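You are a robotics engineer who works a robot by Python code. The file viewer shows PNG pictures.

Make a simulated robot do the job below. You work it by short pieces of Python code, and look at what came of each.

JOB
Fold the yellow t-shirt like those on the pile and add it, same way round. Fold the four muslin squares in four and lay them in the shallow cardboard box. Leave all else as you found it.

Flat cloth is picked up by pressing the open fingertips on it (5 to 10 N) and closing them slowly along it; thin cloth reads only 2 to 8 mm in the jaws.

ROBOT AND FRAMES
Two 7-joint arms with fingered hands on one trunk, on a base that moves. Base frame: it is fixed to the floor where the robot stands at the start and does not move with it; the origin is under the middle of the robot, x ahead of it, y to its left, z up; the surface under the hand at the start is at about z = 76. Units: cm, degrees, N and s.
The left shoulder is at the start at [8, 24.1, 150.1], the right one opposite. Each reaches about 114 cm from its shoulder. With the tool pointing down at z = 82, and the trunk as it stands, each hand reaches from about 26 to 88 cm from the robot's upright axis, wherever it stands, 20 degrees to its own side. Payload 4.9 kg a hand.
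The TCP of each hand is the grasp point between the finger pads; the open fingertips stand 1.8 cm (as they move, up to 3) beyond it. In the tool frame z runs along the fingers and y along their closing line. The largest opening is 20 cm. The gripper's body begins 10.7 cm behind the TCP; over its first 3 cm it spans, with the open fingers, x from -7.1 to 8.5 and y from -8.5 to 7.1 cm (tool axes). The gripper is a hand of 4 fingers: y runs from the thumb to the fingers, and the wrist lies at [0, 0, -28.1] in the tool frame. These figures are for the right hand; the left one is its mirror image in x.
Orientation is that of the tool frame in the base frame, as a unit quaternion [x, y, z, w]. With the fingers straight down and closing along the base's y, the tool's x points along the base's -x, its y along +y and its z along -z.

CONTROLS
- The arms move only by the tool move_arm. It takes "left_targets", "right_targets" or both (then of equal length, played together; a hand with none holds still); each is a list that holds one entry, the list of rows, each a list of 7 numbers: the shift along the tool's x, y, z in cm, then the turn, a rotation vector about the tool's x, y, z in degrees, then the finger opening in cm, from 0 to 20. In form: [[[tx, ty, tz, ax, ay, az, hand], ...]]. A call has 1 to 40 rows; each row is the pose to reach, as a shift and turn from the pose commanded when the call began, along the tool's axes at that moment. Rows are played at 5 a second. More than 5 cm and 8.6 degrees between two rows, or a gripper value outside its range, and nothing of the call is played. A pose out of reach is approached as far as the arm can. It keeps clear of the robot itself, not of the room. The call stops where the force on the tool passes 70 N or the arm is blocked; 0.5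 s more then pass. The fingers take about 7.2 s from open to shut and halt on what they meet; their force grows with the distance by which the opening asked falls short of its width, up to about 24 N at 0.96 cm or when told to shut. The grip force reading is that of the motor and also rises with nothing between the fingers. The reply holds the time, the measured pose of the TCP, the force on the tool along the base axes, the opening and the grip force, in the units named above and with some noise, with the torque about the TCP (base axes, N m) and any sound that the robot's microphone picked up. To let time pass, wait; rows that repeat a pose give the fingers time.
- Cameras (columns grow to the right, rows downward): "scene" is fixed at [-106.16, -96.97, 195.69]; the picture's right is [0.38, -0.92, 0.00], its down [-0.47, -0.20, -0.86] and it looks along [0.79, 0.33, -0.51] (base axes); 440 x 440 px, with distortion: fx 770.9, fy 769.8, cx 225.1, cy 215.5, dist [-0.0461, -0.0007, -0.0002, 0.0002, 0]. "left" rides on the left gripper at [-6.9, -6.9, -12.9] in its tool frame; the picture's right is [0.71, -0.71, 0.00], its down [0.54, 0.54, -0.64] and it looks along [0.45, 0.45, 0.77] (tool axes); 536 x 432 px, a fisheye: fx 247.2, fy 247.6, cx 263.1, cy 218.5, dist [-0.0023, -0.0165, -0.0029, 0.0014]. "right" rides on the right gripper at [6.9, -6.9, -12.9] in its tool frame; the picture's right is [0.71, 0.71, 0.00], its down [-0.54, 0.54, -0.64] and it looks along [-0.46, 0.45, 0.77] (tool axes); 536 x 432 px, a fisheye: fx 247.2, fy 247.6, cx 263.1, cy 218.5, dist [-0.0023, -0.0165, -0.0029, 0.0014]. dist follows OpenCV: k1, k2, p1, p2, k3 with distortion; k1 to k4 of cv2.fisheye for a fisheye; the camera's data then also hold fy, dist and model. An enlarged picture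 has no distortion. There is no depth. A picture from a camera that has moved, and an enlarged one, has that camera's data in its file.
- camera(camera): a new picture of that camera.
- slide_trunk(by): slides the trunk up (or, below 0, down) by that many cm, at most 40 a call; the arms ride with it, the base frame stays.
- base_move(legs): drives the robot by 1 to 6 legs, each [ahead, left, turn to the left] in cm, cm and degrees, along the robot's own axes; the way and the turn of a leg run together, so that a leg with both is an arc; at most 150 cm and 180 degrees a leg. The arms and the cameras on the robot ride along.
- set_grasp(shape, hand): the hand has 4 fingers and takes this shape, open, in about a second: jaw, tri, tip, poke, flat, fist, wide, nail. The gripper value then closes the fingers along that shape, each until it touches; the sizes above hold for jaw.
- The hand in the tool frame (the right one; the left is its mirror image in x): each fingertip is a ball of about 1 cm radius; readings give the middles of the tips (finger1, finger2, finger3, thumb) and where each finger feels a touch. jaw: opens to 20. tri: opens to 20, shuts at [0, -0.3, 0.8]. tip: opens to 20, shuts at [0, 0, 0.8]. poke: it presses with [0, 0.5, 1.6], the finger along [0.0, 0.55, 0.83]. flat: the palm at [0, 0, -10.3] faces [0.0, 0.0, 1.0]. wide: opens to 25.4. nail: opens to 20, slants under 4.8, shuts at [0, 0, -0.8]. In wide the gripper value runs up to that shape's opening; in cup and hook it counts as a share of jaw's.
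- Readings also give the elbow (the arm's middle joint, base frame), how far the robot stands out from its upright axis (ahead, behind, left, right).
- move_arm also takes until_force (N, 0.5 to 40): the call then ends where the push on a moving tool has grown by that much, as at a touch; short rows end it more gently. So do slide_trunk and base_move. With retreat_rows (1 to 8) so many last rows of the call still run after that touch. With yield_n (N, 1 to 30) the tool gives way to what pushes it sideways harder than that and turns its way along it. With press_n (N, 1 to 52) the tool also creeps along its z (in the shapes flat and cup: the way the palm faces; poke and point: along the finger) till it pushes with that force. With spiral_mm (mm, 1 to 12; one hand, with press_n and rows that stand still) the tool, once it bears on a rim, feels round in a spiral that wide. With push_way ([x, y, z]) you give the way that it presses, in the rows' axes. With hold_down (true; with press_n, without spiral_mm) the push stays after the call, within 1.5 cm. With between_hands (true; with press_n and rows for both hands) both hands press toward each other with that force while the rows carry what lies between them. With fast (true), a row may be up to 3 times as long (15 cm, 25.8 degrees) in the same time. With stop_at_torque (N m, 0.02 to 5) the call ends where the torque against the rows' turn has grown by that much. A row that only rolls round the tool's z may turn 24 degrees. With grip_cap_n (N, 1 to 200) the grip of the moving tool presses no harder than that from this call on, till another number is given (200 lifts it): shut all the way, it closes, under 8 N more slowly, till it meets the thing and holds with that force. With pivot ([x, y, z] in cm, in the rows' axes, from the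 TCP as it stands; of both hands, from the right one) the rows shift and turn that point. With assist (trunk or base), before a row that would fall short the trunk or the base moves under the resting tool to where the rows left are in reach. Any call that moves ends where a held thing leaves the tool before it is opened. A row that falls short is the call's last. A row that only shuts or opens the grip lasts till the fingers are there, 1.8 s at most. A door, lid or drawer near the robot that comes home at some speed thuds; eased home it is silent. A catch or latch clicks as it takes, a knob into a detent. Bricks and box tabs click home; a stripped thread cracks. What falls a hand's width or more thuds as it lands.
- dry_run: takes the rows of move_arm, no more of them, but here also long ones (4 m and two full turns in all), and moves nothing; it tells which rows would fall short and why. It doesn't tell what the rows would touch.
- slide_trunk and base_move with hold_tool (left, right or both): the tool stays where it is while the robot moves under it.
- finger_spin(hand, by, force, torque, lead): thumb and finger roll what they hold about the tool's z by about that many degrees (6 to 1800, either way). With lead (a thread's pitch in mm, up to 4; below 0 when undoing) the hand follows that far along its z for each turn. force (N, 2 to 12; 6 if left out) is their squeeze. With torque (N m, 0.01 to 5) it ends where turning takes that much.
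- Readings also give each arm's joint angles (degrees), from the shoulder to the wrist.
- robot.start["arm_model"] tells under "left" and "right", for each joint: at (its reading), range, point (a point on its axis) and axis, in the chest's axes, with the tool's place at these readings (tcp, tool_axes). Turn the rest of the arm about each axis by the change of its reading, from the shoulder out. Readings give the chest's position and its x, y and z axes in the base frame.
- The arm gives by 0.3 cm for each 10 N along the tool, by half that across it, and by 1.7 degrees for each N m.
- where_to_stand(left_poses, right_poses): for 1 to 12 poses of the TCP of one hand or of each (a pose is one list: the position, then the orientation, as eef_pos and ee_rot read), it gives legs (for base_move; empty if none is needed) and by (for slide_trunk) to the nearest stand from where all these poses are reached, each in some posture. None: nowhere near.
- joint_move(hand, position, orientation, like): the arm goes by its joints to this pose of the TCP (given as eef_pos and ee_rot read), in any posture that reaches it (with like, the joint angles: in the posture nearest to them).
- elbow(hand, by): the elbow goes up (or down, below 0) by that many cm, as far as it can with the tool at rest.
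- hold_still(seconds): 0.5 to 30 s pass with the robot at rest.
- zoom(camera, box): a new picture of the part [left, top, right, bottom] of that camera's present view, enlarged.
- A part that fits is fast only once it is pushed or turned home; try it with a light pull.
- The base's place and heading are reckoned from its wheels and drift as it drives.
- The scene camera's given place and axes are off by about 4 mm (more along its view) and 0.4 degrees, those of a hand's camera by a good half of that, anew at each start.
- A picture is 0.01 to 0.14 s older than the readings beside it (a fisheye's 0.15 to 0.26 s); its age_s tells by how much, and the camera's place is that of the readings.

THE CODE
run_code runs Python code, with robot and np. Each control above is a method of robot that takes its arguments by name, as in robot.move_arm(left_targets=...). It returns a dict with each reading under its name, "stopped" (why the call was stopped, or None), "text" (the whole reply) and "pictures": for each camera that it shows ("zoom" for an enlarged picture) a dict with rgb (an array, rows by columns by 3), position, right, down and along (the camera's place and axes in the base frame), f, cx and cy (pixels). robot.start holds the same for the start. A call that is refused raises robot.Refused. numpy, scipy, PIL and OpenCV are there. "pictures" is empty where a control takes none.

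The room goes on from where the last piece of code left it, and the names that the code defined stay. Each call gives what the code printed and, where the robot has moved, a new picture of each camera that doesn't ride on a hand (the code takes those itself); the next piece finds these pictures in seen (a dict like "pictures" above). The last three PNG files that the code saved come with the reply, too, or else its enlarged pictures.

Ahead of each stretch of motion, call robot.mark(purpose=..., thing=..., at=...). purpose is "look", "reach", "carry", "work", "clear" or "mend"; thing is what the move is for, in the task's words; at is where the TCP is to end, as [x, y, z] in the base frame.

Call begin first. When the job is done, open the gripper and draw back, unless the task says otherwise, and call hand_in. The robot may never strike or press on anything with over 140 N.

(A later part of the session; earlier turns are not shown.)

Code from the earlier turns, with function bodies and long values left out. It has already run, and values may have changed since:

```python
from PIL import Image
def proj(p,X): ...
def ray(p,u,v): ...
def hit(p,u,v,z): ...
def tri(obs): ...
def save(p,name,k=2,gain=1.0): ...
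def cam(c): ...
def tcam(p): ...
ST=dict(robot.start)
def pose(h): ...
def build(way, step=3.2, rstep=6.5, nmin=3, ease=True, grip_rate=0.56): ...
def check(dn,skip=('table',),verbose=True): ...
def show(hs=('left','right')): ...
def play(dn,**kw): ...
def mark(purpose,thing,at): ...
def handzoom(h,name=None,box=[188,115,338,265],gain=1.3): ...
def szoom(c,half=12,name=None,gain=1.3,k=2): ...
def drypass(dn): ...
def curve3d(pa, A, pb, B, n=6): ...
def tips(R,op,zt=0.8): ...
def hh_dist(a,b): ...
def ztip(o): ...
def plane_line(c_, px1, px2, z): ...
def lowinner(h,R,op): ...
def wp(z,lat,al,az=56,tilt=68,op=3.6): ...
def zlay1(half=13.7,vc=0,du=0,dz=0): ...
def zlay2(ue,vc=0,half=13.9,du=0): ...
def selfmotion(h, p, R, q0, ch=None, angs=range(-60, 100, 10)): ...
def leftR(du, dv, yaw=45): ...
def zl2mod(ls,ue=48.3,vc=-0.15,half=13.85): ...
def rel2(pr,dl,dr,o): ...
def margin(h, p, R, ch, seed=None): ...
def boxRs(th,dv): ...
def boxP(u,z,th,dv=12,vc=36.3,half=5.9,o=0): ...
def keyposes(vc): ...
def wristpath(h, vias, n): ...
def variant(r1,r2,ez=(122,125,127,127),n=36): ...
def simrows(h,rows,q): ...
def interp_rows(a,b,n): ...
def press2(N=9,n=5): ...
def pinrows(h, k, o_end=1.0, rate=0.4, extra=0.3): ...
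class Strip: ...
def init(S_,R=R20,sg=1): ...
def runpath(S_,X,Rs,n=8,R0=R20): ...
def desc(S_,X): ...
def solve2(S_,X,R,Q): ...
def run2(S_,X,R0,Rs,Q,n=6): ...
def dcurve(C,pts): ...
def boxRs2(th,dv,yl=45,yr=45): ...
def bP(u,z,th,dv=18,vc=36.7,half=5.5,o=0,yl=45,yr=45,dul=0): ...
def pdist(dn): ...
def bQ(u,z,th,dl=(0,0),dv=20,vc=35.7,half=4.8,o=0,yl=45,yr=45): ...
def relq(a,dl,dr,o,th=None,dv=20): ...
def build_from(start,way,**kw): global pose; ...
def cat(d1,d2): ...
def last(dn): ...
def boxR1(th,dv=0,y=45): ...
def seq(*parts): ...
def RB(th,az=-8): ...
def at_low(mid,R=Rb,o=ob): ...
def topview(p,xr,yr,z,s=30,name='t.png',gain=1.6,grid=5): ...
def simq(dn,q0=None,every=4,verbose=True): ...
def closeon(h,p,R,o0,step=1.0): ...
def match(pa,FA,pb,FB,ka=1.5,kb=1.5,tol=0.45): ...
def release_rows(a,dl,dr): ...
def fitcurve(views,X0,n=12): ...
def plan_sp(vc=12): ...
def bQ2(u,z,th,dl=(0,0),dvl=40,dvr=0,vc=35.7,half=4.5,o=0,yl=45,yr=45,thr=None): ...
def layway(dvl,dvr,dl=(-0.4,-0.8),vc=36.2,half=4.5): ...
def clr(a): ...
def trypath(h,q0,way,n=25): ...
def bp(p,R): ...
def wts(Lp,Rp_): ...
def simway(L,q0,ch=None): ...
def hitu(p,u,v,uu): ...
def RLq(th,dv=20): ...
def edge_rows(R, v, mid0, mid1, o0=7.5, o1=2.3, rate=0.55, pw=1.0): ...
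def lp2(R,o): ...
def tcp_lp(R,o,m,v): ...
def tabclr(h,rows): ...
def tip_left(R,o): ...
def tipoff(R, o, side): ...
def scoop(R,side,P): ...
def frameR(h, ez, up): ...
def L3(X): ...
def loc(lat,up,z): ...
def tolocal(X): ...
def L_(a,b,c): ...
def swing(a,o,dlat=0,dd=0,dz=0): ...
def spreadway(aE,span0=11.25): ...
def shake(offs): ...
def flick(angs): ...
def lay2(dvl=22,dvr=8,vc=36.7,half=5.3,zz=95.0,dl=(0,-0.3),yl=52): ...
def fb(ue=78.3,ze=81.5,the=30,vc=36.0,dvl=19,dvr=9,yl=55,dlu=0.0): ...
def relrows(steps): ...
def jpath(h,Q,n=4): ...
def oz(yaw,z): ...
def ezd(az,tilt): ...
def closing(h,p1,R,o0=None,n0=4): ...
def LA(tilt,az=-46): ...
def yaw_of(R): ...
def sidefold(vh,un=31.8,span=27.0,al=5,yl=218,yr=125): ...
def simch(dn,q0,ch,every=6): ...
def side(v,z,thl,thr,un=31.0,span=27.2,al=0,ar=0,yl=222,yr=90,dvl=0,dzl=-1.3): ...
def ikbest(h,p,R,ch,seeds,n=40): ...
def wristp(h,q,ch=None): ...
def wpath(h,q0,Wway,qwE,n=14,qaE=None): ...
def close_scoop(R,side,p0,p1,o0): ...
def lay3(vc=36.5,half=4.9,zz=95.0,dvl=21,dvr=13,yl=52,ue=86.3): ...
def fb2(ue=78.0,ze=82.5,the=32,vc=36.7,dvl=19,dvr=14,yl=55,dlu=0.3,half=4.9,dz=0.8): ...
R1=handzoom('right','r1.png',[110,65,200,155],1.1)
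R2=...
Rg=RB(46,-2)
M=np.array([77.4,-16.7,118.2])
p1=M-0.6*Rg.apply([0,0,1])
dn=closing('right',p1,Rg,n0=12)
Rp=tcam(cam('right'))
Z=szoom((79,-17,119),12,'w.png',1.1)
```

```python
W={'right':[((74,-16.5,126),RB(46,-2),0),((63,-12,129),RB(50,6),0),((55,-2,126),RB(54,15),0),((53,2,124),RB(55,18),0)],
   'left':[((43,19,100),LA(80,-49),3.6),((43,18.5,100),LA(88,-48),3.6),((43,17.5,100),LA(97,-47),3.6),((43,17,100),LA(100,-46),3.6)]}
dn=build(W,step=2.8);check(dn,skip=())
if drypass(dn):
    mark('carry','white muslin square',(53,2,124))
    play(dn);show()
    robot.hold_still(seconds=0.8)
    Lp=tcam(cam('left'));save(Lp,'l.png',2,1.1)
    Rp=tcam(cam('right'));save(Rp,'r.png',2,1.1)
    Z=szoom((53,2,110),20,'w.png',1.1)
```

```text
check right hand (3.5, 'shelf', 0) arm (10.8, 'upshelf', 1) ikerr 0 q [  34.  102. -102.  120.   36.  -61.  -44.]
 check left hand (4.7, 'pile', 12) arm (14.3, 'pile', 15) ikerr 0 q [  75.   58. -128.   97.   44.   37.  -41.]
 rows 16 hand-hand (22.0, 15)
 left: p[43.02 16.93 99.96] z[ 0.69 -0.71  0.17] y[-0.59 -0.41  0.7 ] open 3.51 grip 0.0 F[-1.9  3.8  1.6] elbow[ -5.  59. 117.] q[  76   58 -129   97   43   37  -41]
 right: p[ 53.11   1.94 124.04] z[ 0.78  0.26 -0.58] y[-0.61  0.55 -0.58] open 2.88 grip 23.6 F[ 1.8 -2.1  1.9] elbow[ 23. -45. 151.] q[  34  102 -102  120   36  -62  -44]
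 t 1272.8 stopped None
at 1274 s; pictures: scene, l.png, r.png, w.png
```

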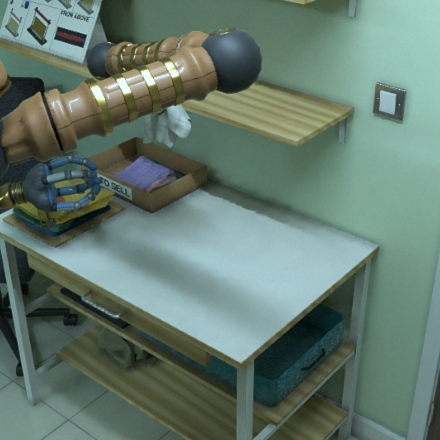

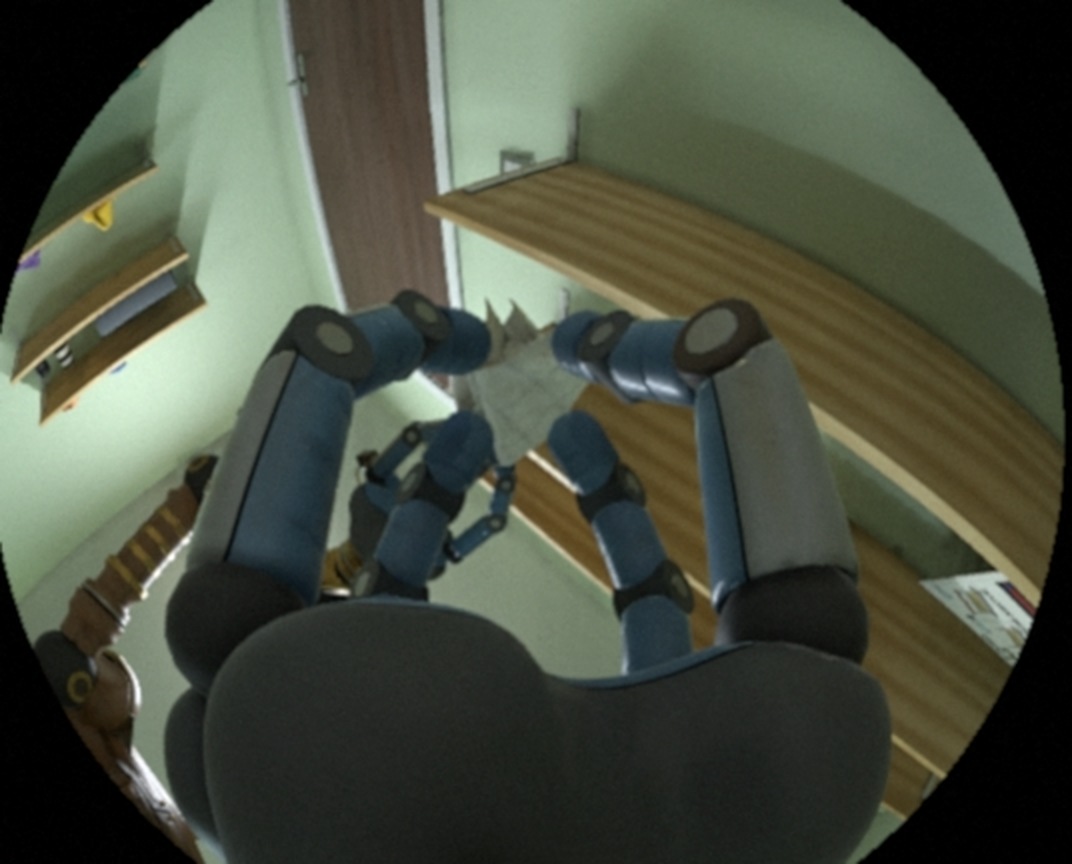

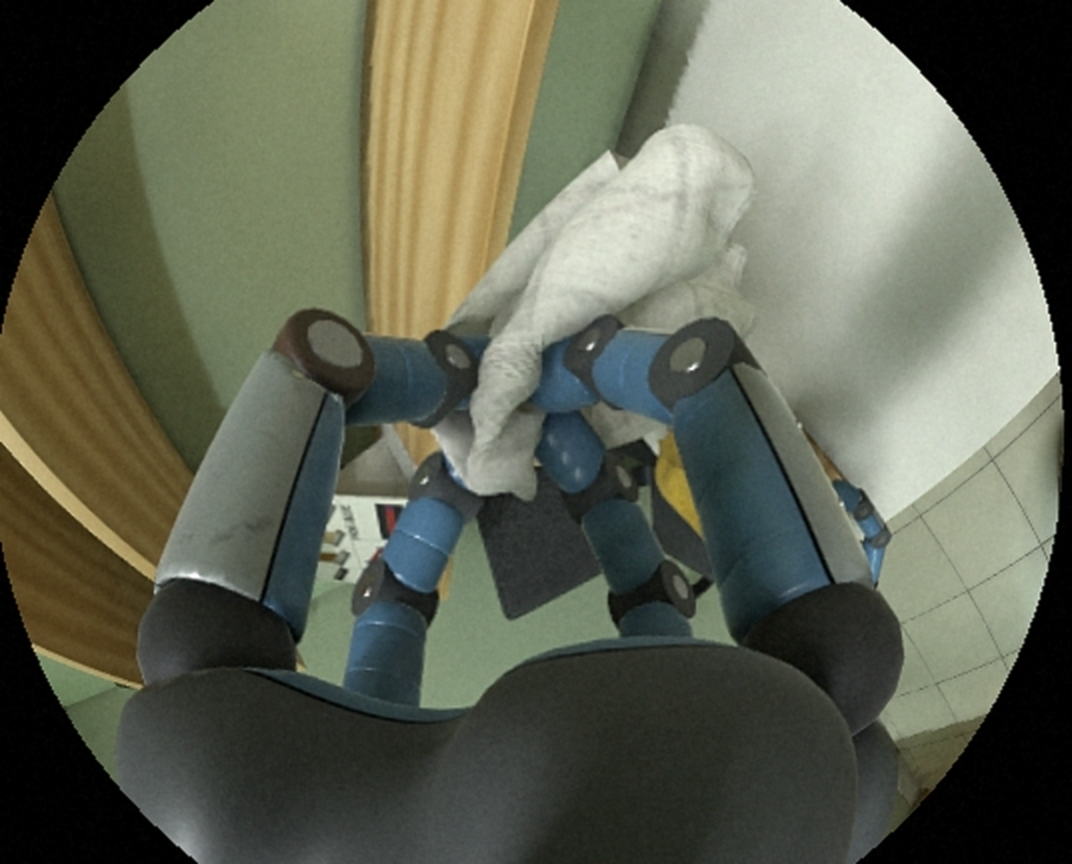

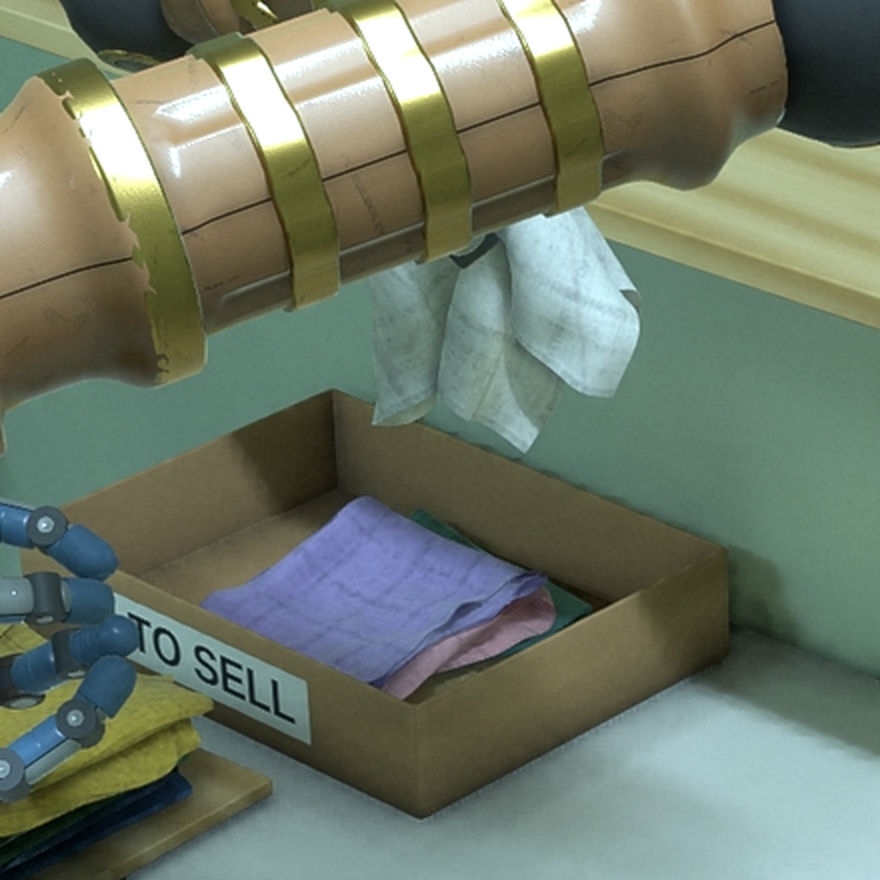

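```python
Z=szoom((54,1,115),10,'w.png',1.25)
L1=handzoom('left','l1.png',[208,135,308,235],1.4)
R1=handzoom('right','r1.png',[205,50,395,240],1.1)
```

```text
at 1274 s; pictures: w.png, l1.png, r1.png
```

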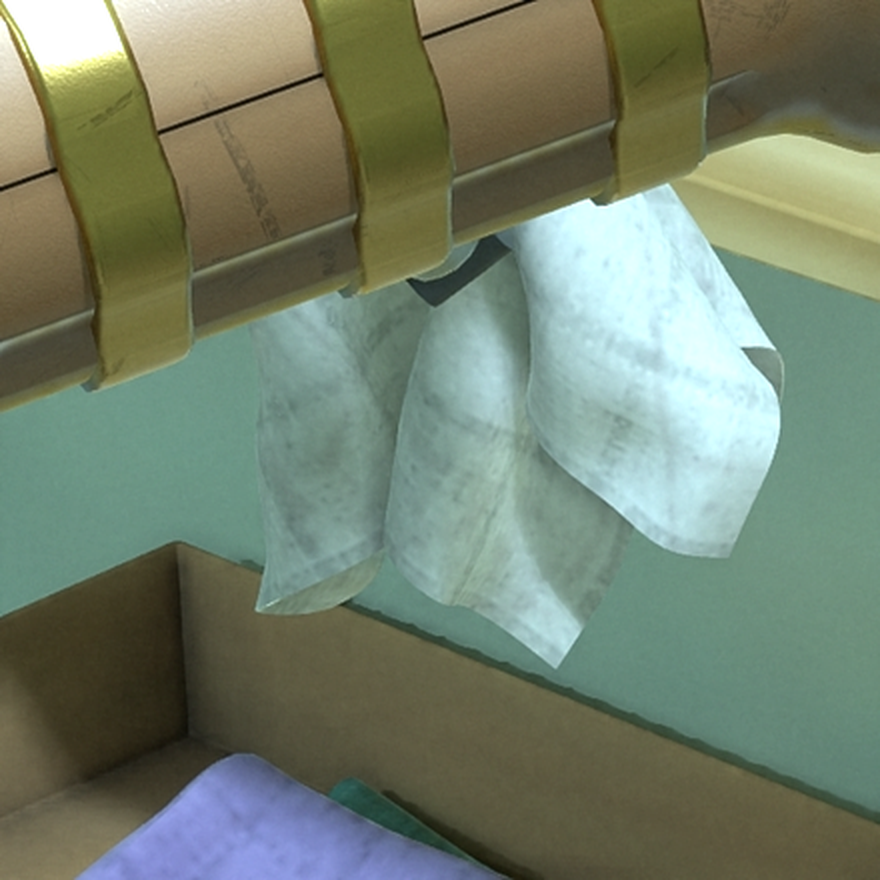

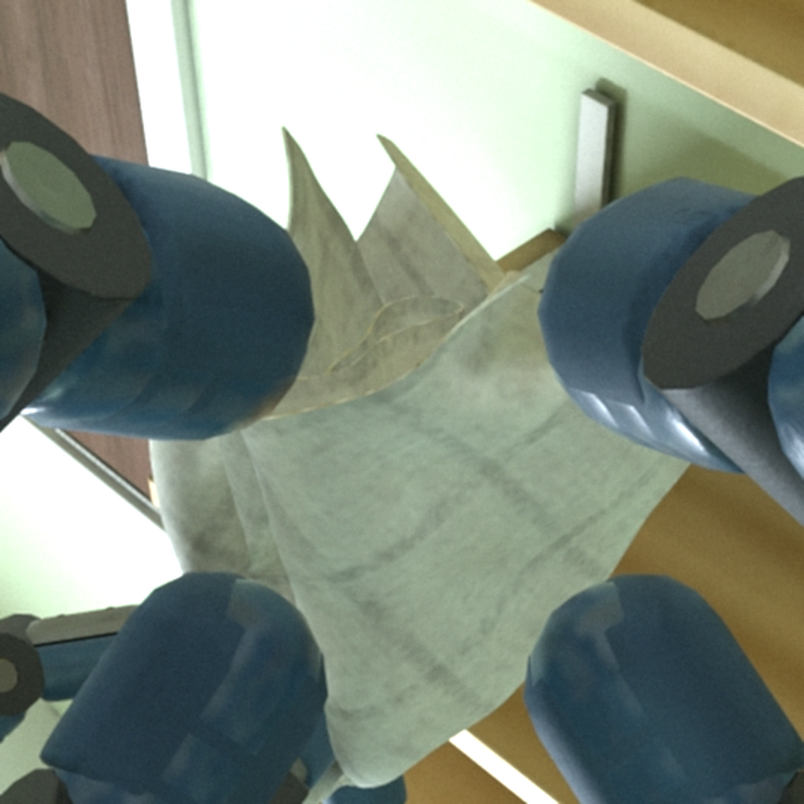

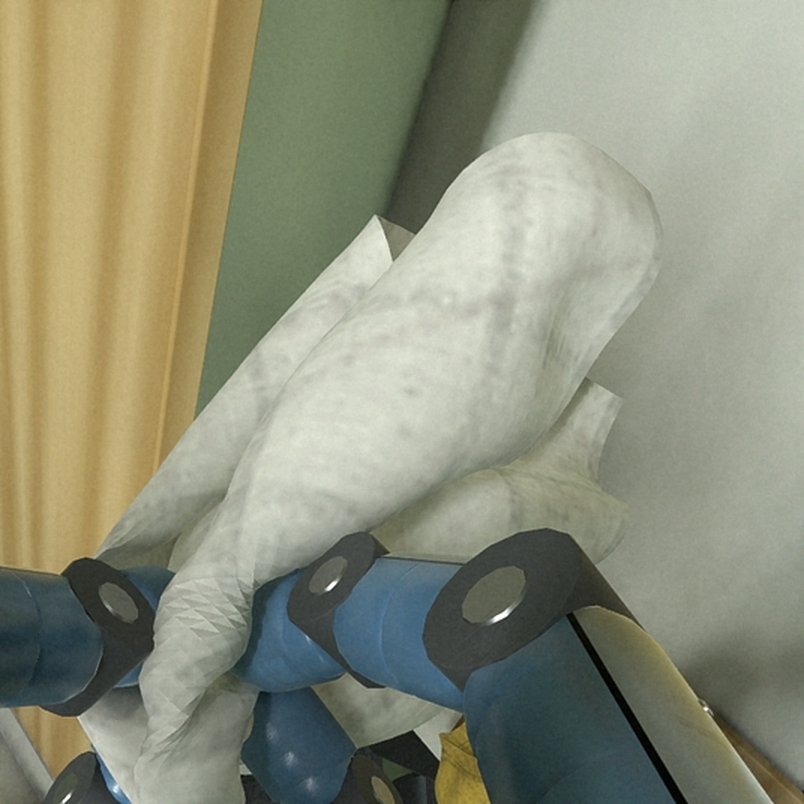

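```python
z_=lambda a:(Z,a[0]/2,a[1]/2);l_=lambda a:(L1,a[0]/1.5,a[1]/1.5);r_=lambda a:(R1,a[0]/1.5,a[1]/1.5)
print('K1',tri([z_((556,667)),l_((285,128))]),tri([z_((556,667)),l_((285,128)),r_((621,398))]))
print('K1b',tri([z_((556,667)),l_((380,136))]))
print('K2',tri([z_((727,556)),l_((380,136))]),tri([z_((727,556)),l_((285,128))]))
print('K3',tri([z_((256,610)),r_((443,735))]), tri([z_((256,610)),l_((245,425))]))
print('hem left of K1');curve3d(Z,np.array([(556,667),(500,626),(470,608),(440,603),(400,570),(385,545)])/2,L1,np.array([(285,128),(290,180),(288,230),(290,300),(290,380)])/1.5,6)
print('hem right of K1');curve3d(Z,np.array([(556,667),(590,608),(632,527)])/2,L1,np.array([(285,128),(320,185),(355,242),(385,310)])/1.5,4)
print('K2 left hem');curve3d(Z,np.array([(727,556),(680,553),(632,527),(545,452)])/2,L1,np.array([(380,136),(395,168),(355,242),(300,340)])/1.5,4)
```

```text
K1 (array([ 55.56,  -0.61, 109.45]), [0.11, 0.11]) (array([ 55.48,  -0.5 , 109.4 ]), [0.2, 0.07, 0.16])
K1b (array([ 56.66,   0.73, 109.02]), [0.54, 0.54])
K2 (array([ 59.4 ,  -2.32, 111.77]), [0.53, 0.53]) (array([ 58.13,  -3.8 , 112.22]), [0.05, 0.05])
K3 (array([ 53.2 ,   9.01, 110.93]), [2.57, 2.57]) (array([ 50.52,   3.98, 111.3 ]), [0.01, 0.01])
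hem left of K1
[278. 334.] 0 (array([ 55.56,  -0.61, 109.45]), [0.11, 0.11])
[261. 321.] 23 (array([ 55.14,   0.  , 109.97]), [0.01, 0.01])
[243. 309.] 54 (array([ 54.58,   0.58, 110.63]), [0.01, 0.01])
[223. 302.] 80 (array([ 53.97,   1.26, 110.99]), [0.01, 0.01])
[205. 289.] 111 (array([ 53.45,   1.82, 111.66]), [0.01, 0.01])
[192. 272.] 143 (array([ 53.04,   2.2 , 112.56]), [0.01, 0.01])
hem right of K1
[278. 334.] 0 (array([ 55.56,  -0.61, 109.45]), [0.11, 0.11])
[291. 310.] 13 (array([ 56.16,  -1.03, 110.42]), [0.01, 0.01])
[304. 287.] 35 (array([ 56.77,  -1.31, 111.48]), [0.01, 0.01])
[316. 264.] 56 (array([ 57.37,  -1.58, 112.54]), [0.01, 0.01])
K2 left hem
[364. 278.] 0 (array([ 59.4 ,  -2.32, 111.77]), [0.53, 0.53])
[329. 271.] 3 (array([ 58.69,  -1.17, 111.59]), [0.01, 0.01])
[300. 250.] 68 (array([ 57.44,  -0.52, 112.93]), [0.01, 0.01])
[272. 226.] 144 (array([ 55.65,  -0.53, 114.76]), [0.01, 0.01])
at 1274 s; pictures: none, as the robot has not moved
```

```python
curve3d(Z,np.array([(256,610),(290,614),(330,608),(360,592),(382,560)])/2,L1,np.array([(230,428),(270,416),(330,405),(400,380),(450,335),(500,290),(545,258)])/1.5,7)
print('--');curve3d(L1,np.array([(245,425),(270,416),(330,405),(400,380),(450,335),(500,290),(545,258)])/1.5,Z,np.array([(256,610),(290,614),(330,608),(360,592),(382,560)])/2,7)
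for X in [(59.4,-2.32,111.77),(58.13,-3.8,112.22),(55.5,-0.55,109.4),(50.5,4,111.3)]: print(X,(proj(R1,[X])[0]*1.5).round(),(proj(L1,[X])[0]*1.5).round(),(proj(Z,[X])[0]*2).round())
o,d=ray(*l_((380,136)))
for s in np.arange(34,48,2): X=o+s*d;print(X.round(1),(proj(Z,[X])[0]*2).round(),(proj(R1,[X])[0]*1.5).round())
print(o)
```

```text
[128. 305.] 80 (array([ 52.7 ,   6.19, 109.84]), [0.01, 0.01])
[140. 306.] 106 (array([ 53.68,   6.38, 109.34]), [0.01, 0.01])
[152. 306.] 127 (array([ 54.56,   6.45, 109.03]), [0.01, 0.01])
[165. 304.] 149 (array([ 55.51,   6.59, 108.74]), [0.02, 0.02])
[175. 298.] 149 (array([ 55.86,   6.24, 109.06]), [0.07, 0.07])
[184. 290.] 149 (array([ 56.2 ,   5.95, 109.43]), [0.05, 0.05])
[191. 280.] 142 (array([ 56.31,   5.53, 110.  ]), [0.01, 0.01])
--
[163. 283.] 1 (array([ 50.53,   3.96, 111.3 ]), [0.01, 0.01])
[201. 273.] 0 (array([ 51.24,   4.74, 110.84]), [0.03, 0.03])
[239. 263.] 0 (array([ 51.94,   5.48, 110.4 ]), [0.07, 0.07])
[274. 247.] 0 (array([ 52.63,   6.14, 109.9 ]), [0.02, 0.02])
[303. 221.] 21 (array([ 53.51,   6.34, 109.43]), [0.01, 0.01])
[332. 195.] 48 (array([ 54.49,   6.43, 109.05]), [0.01, 0.01])
[363. 172.] 137 (array([ 56.37,   5.82, 109.64]), [0.01, 0.01])
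(59.4, -2.32, 111.77) [499. 263.] [371. 113.] [715. 537.]
(58.13, -3.8, 112.22) [550. 227.] [285. 126.] [726. 554.]
(55.5, -0.55, 109.4) [621. 390.] [283. 123.] [550. 665.]
(50.5, 4, 111.3) [619. 642.] [245. 427.] [255. 610.]
[ 54.2   3.8 107. ] [380. 725.] [617. 519.]
[ 55.3   2.6 108.1] [449. 681.] [593. 476.]
[ 56.4   1.3 109.2] [517. 637.] [567. 428.]
[5.750e+01 1.000e-01 1.103e+02] [587. 592.] [538. 376.]
[ 58.6  -1.2 111.4] [656. 547.] [506. 319.]
[ 59.7  -2.4 112.6] [726. 502.] [472. 257.]
[ 60.8  -3.6 113.7] [796. 457.] [433. 187.]
[35.31474836 24.85053416 88.11      ]
at 1274 s; pictures: none, as the robot has not moved
```

```python
Rc=LA(133,-45)
W={'left':[((48,9.5,100.5),LA(116,-45.5),4.4),((54,1.8,103.5),Rc,5.0)]}
dn=build(W,step=2.8);check(dn,skip=())
d2=build_from(last(dn),{'left':[((55,0.5,111.3),Rc,5.0)]});check(cat(dn,d2),skip=())
if drypass(dn):
    mark('reach','corner of the white muslin square',(54,1.8,103.5))
    play(dn);show()
    Lp=tcam(cam('left'));save(Lp,'l.png',2,1.1)
    L2=handzoom('left','l1.png',[178,95,348,265],1.2)
    Z=szoom((54,1,110),10,'w.png',1.25)
```

```text
check left hand (4.1, 'table', 8) arm (4.3, 'table', 8) ikerr 0 q [ 28.  40. -95.  51.  43.  75. -38.]
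 rows 9 hand-hand (15.4, 8)
 check left hand (4.1, 'table', 8) arm (4.3, 'table', 8) ikerr 0 q [ 34.  43. -95.  66.  44.  64. -42.]
 rows 14 hand-hand (7.6, 13)
 left: p[ 53.93   1.76 103.57] z[ 0.51 -0.52  0.68] y[-0.84 -0.16  0.51] open 4.74 grip 0.1 F[-2.6  4.3  1. ] elbow[ 10.  34. 108.] q[ 29  40 -95  52  42  75 -38]
 right: p[ 53.05   1.79 124.05] z[ 0.78  0.26 -0.57] y[-0.61  0.55 -0.57] open 2.88 grip 24.0 F[ 0.9 -3.3  2.2] elbow[ 23. -45. 151.] q[  34  102 -102  120   36  -62  -44]
 t 1276.9 stopped None
at 1277 s; pictures: scene, l.png, l1.png, w.png
```

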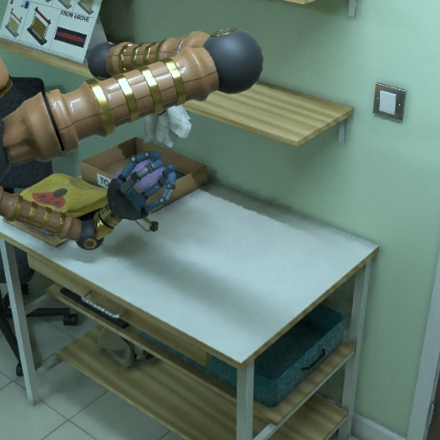

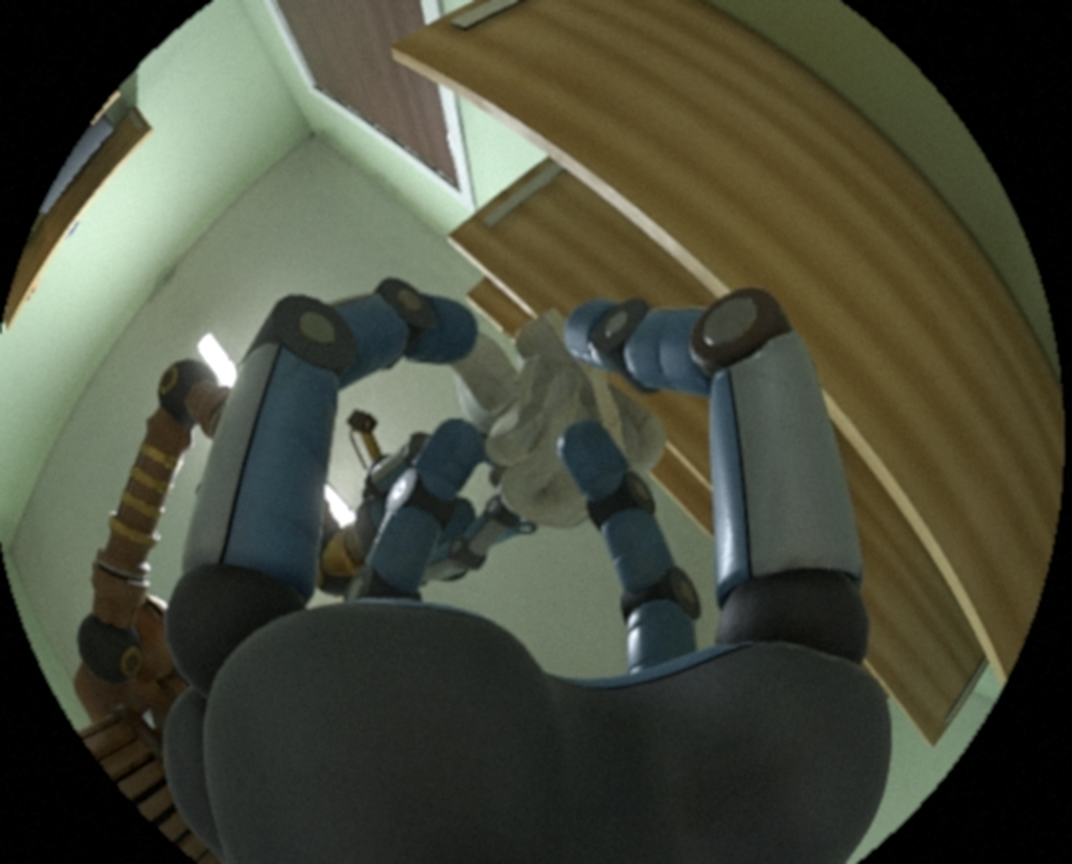

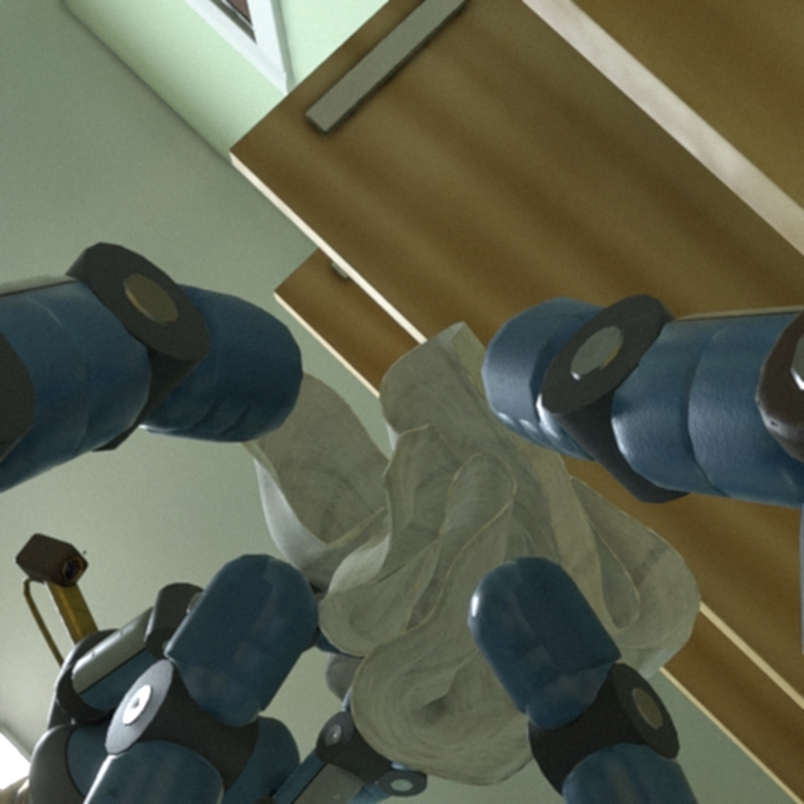

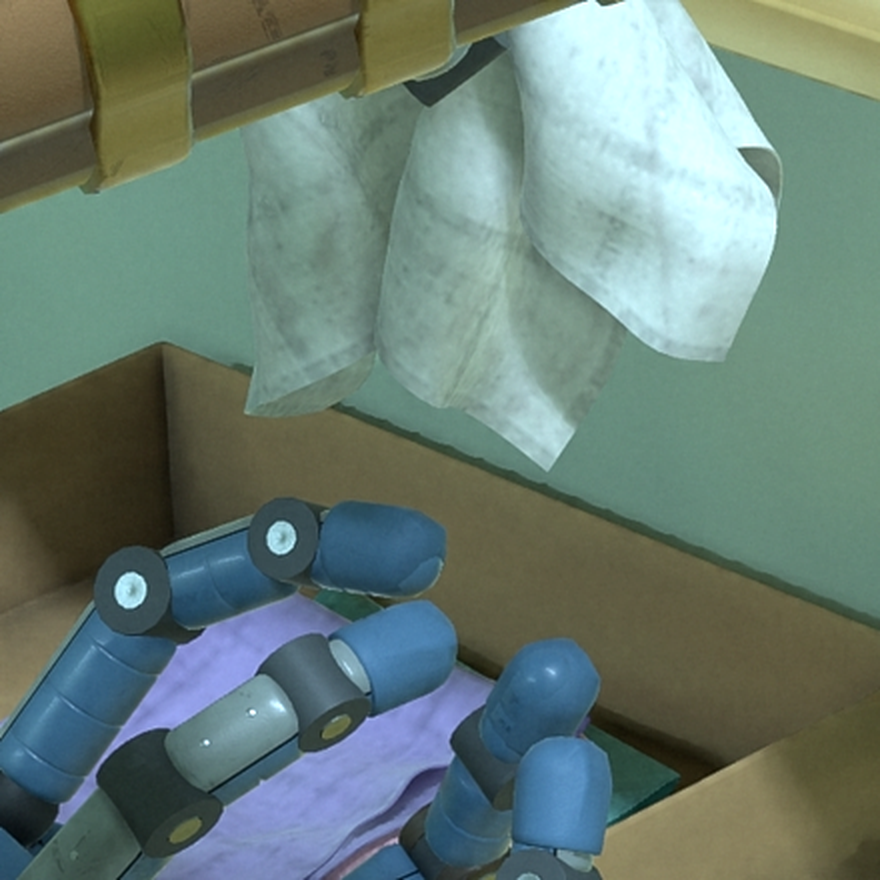

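```python
from PIL import ImageDraw
L2=handzoom('left',None,[220,150,335,265])
a=L2['rgb'].astype(float);lo,hi=np.percentile(a[200:450,150:400],[1,99]);a=np.clip((a-lo+15)/(hi-lo+25)*255,0,255).astype(np.uint8)
im=Image.fromarray(a).resize((1072,1072),Image.LANCZOS);dr=ImageDraw.Draw(im)
for k,X in {'K1':(55.5,-0.55,109.4),'K2a':(59.4,-2.32,111.77),'K2b':(58.13,-3.8,112.22),'h1':(53.97,1.26,110.99),'h2':(57.37,-1.58,112.54),'K3':(50.5,4,111.3),'K3b':(53.5,6.35,109.4),'P':(55.45,0.05,111.75)}.items():
    x,y=proj(L2,[X])[0]*2;dr.ellipse([x-4,y-4,x+4,y+4],outline='red');dr.text((x+6,y-6),k,fill='red')
im.save('l1.png')
```

```text
at 1277 s; pictures: l1.png
```

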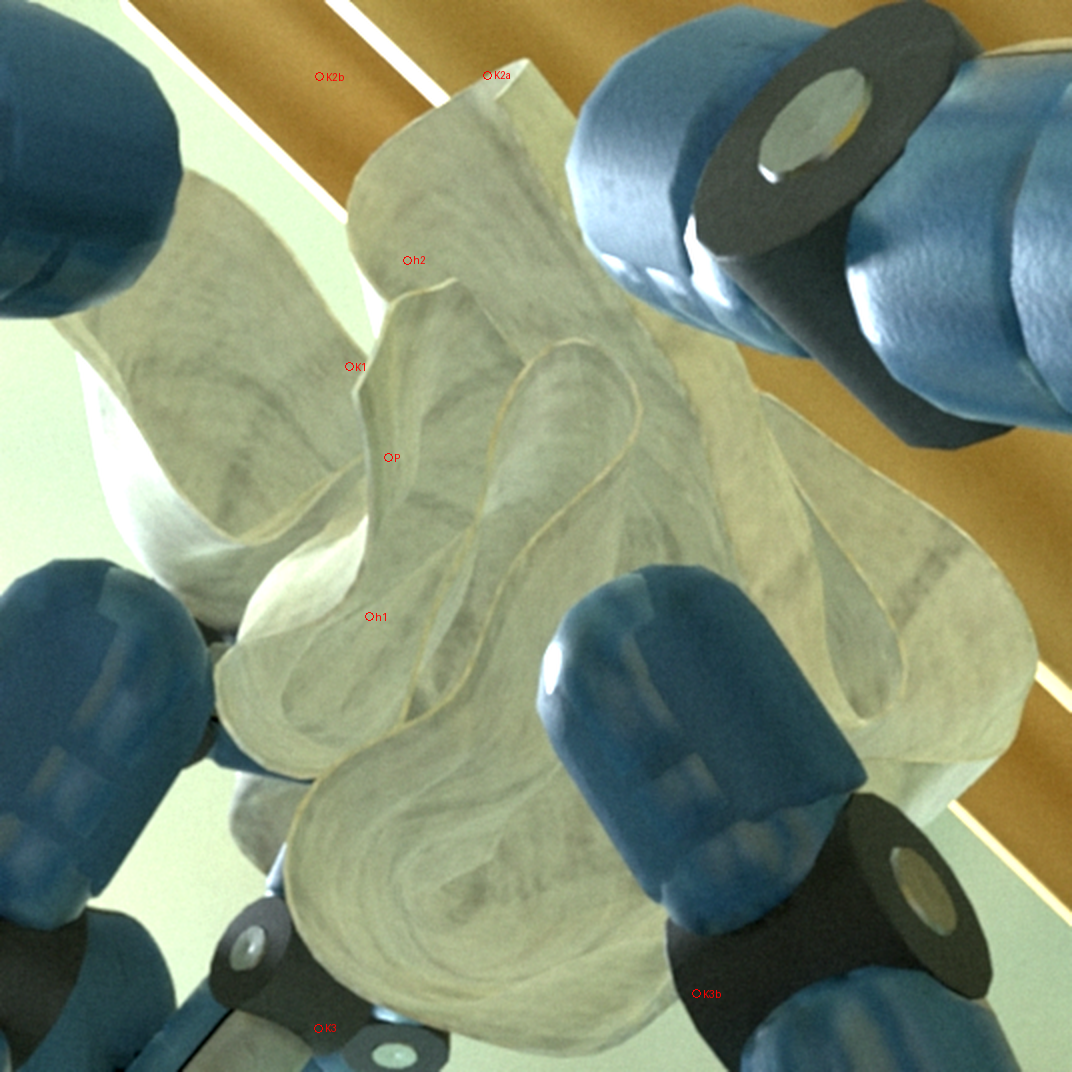

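```python
m_=lambda a:(L2,a[0]/2,a[1]/2);z_=lambda a:(Z,a[0]/2,a[1]/2)
K1=tri([m_((358,388)),z_((549,470))]);print('K1',K1,tri([m_((358,388)),l_((285,128))]))
print('K4',tri([m_((527,60)),l_((380,136))]),tri([m_((497,98)),l_((380,136))]))
print('loop');curve3d(L2,np.array([(405,720),(440,600),(470,530),(500,410),(570,340),(640,400),(520,560),(450,700)])/2,L1,np.array([(330,372),(360,345),(380,312),(420,297),(455,300),(462,310),(440,322),(380,338),(330,372),(298,380)])/1.5,9)
print('hem L');curve3d(Z,np.array([(549,470),(495,430),(465,410),(435,405),(395,375),(378,350)])/2,L2,np.array([(358,388),(368,470),(365,560),(340,605),(240,640),(215,690),(250,755),(310,780)])/2,6)
print('hem R');curve3d(Z,np.array([(549,470),(585,410),(626,330)])/2,L2,np.array([(358,388),(375,345),(390,300),(455,280),(520,365)])/2,4)
```

```text
K1 (array([ 55.54,  -0.5 , 109.34]), [0.22, 0.22]) (array([ 55.4 ,  -0.33, 109.37]), [0.01, 0.01])
K4 (array([ 60.  ,  -2.46, 112.68]), [0.17, 0.17]) (array([ 59.48,  -2.18, 112.34]), [0.03, 0.03])
loop
[202. 360.] 143 (array([ 53.58,   2.2 , 113.08]), [0.01, 0.01])
[218. 308.] 132 (array([ 54.8 ,   1.5 , 114.01]), [0.0, 0.0])
[237. 257.] 19 (array([ 56.08,   0.9 , 114.39]), [0.0, 0.0])
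[251. 204.] 107 (array([5.7500e+01, 5.0000e-02, 1.1558e+02]), [0.01, 0.01])
[290. 174.] 55 (array([ 58.64,   0.27, 114.98]), [0.01, 0.01])
[311. 212.] 78 (array([ 58.26,   1.37, 114.67]), [0.01, 0.01])
[278. 255.] 45 (array([ 56.62,   1.69, 113.19]), [0.0, 0.0])
[249. 301.] 114 (array([ 55.39,   1.97, 113.43]), [0.0, 0.0])
[225. 350.] 5 (array([ 54.12,   2.41, 112.94]), [0.01, 0.01])
hem L
[274. 235.] 0 (array([ 55.54,  -0.5 , 109.34]), [0.22, 0.22])
[257. 222.] 12 (array([ 5.5220e+01, -6.0000e-02,  1.0992e+02]), [0.01, 0.01])
[240. 210.] 36 (array([ 54.69,   0.51, 110.58]), [0.01, 0.01])
[220. 203.] 64 (array([ 53.84,   0.93, 111.12]), [0.01, 0.01])
[203. 191.] 109 (array([ 52.27,   0.48, 112.42]), [0.01, 0.01])
[189. 175.] 127 (array([ 52.06,   1.08, 113.13]), [0.01, 0.01])
hem R
[274. 235.] 120 (array([ 56.66,   0.26, 108.63]), [0.01, 0.01])
[288. 212.] 98 (array([ 56.99,  -0.36, 109.86]), [0.01, 0.01])
[301. 189.] 89 (array([ 57.32,  -0.81, 111.09]), [0.07, 0.07])
[313. 165.] 89 (array([ 57.66,  -1.14, 112.3 ]), [0.2, 0.2])
at 1277 s; pictures: none, as the robot has not moved
```

```python
Pp=np.array([55.2,0.3,111.7]);zc=Rc.apply([0,0,1]);pg=Pp-0.75*zc
W={'left':[(pg-[0.1,-0.1,3.5],Rc,4.0),(pg,Rc,3.7)]}
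dn=build(W,step=2.0);check(dn,skip=())
mark('reach','corner of the white muslin square',pg)
play(dn);show(['left'])
L3=handzoom('left','l1.png',[200,130,330,260],1.3)
Z=szoom((55,0.5,111),7,'w.png',1.25)
print(proj(L3,[K1[0],Pp])*1.5)
```

```text
check left hand (5.0, 'table', 0) arm (5.2, 'table', 0) ikerr 0 q [ 35.  42. -95.  66.  43.  64. -42.]
 rows 6 hand-hand (8.1, 5)
 left: p[ 54.76   0.7  111.25] z[ 0.52 -0.51  0.68] y[-0.84 -0.16  0.52] open 3.75 grip 0.1 F[-2.1  3.9 -0.6] elbow[ 10.  39. 110.] q[ 36  43 -97  68  44  64 -43]
 t 1278.5 stopped None
[[362.12961356 318.34560552]
 [393.89686374 441.61171287]]
at 1280 s; pictures: scene, l1.png, w.png
```

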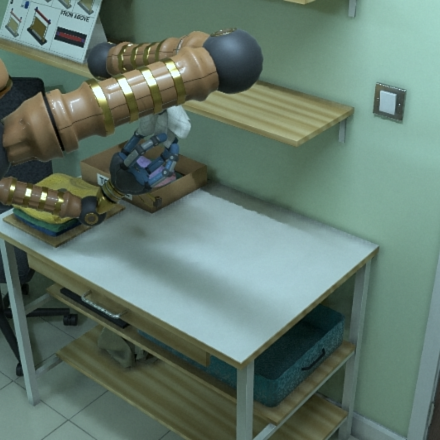

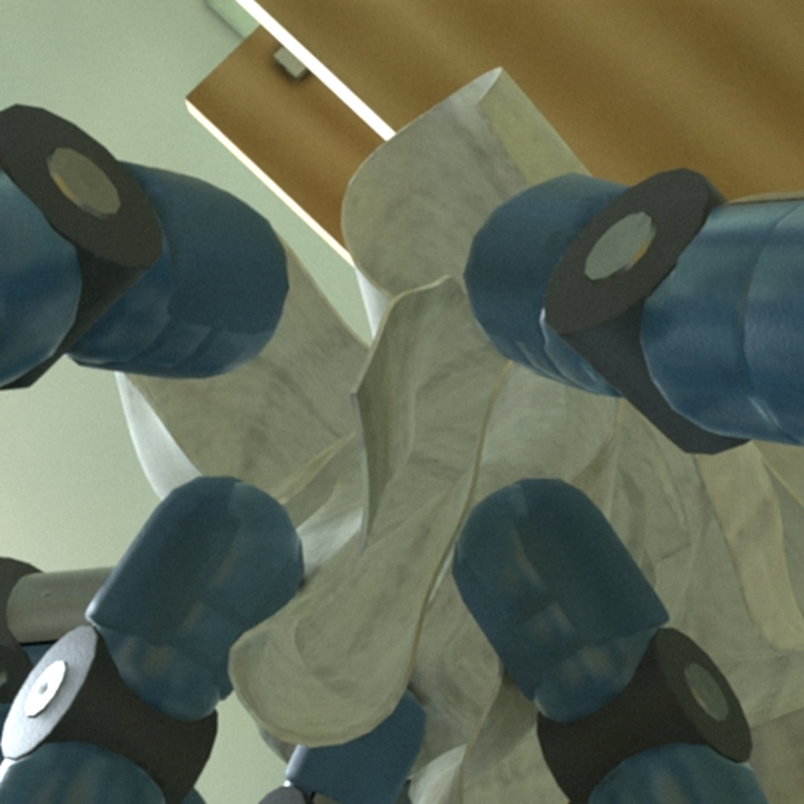

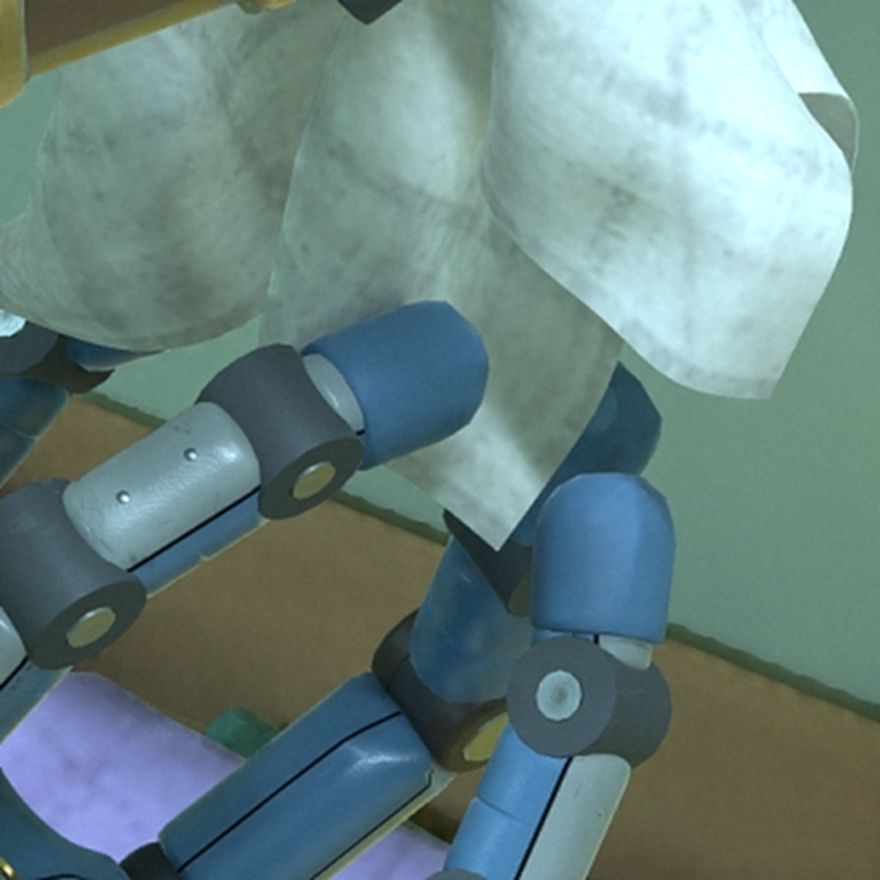

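```python
z_=lambda a:(Z,a[0]/2,a[1]/2);n_=lambda a:(L3,a[0]/1.5,a[1]/1.5)
K1n=tri([z_((498,549)),n_((355,390))]);print(K1n)
print((pose('left')[0]+pose('left')[1].apply(np.array(ST['left_fingertips']))).round(2))
print(proj(Z,pose('left')[0]+pose('left')[1].apply(np.array(ST['left_fingertips'])))*2)
```

```text
(array([ 55.05,  -0.13, 109.36]), [0.13, 0.13])
[[ 54.74  -1.97 110.44]
 [ 52.93  -0.21 113.16]
 [ 55.58   2.64 113.14]
 [ 57.64   0.77 110.41]]
[[559.76642763 524.01737834]
 [393.84658884 376.7037458 ]
 [375.22122158 275.40981268]
 [554.47150811 418.81251823]]
at 1280 s; pictures: none, as the robot has not moved
```

```python
p1=np.array([54.9,0.5,111.65])-0.4*zc
dn=closing('left',p1,Rc)
mark('reach','corner of the white muslin square',p1)
play(dn);show(['left']);print(ST['left_touch'])
L3=handzoom('left','l1.png',[200,130,330,260],1.3)
Z=szoom((55,0.5,111),7,'w.png',1.25)
```

```text
left: p[ 54.73   0.68 111.38] z[ 0.51 -0.52  0.68] y[-0.84 -0.16  0.52] open 1.74 grip 24.8 F[-2.   3.9  0.4] elbow[ 10.  39. 110.] q[ 36  43 -97  68  44  64 -43]
 t 1283.0 stopped None
[None, [0.57, 3.69, 1.46], None, None]
at 1283 s; pictures: scene, l1.png, w.png
```

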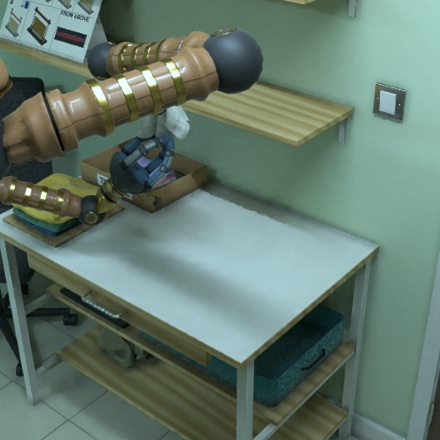

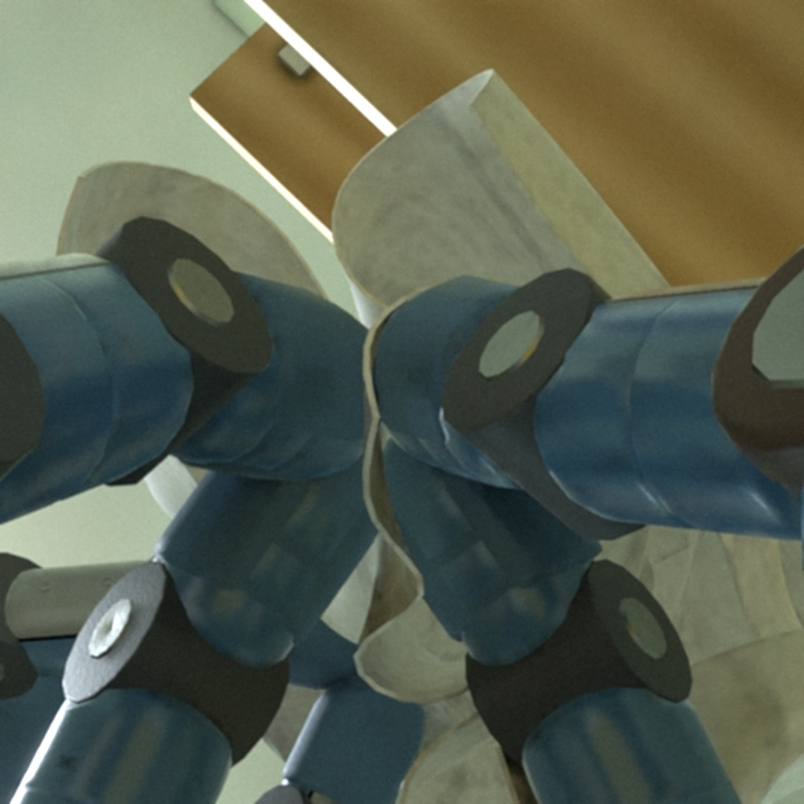

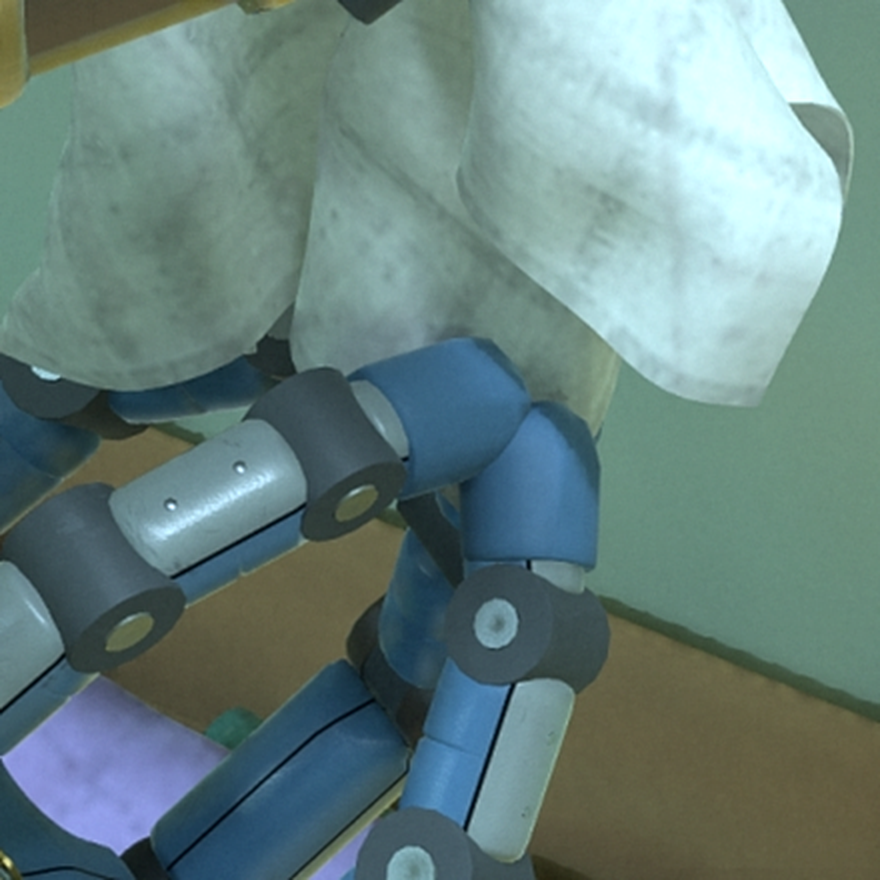

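```python
def dd(phi,L=12.2): return L*(np.cos(np.radians(phi))*np.array([0.6,-0.8,0])+np.sin(np.radians(phi))*np.array([0,0,1]))
Ls=[np.array(a) for a in [(52.3,3.2,113.3),(49.8,5.7,117.8),(48,7,122.5)]]
W={'left':[(Ls[0],LA(110,-45),0),(Ls[1],LA(82,-45),0),(Ls[2],LA(55,-45),0)],
   'right':[(Ls[0]+dd(62),RB(58,22),0),(Ls[1]+dd(22),RB(63,28),0),(Ls[2]+dd(-20),RB(68,34),0)]}
dn=build(W,step=2.5);check(dn,skip=());simq(dn)
print([round(float(np.linalg.norm(a[0]-b[0])),1) for a,b in zip(dn['left'],dn['right'])], np.linalg.norm(pose('left')[0]-pose('right')[0]))
print([hh_dist(a,b) for a,b in zip(dn['left'],dn['right'])]);print(drypass(dn), W['right'][-1][0])
```

```text
check left hand (11.9, 'pile', 0) arm (11.2, 'pile', 0) ikerr 0 q [ 53.  59. -75. 123.  56. -65. -30.]
 check right hand (12.8, 'shelf', 10) arm (32.9, 'upshelf', 5) ikerr 0 q [  48.   86. -107.  118.    8.  -38.  -52.]
 rows 15 hand-hand (4.5, 14)
 sim left margin 23 err 0.0 [[56, 47, -106, 93, 49, 32, -49], [68, 42, -96, 114, 54, -15, -55], [59, 49, -80, 124, 49, -51, -37], [53, 59, -75, 123, 56, -65, -30]]
 sim right margin 22 err 0.0 [[39, 101, -103, 118, 32, -53, -48], [44, 97, -104, 118, 24, -45, -50], [47, 91, -106, 118, 14, -40, -51], [48, 86, -107, 118, 8, -38, -52]]
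[12.6, 12.2, 12.1, 12.1, 12.2, 12.2, 12.2, 12.2, 12.2, 12.2, 12.1, 12.0, 12.0, 12.1, 12.2] 12.831909444817635
[8.9, 7.8, 7.0, 6.5, 6.0, 5.5, 5.3, 5.3, 5.4, 5.5, 5.7, 6.2, 5.5, 4.8, 4.5]
True [ 54.87854998  -2.17139998 118.32735425]
at 1283 s; pictures: scene
```

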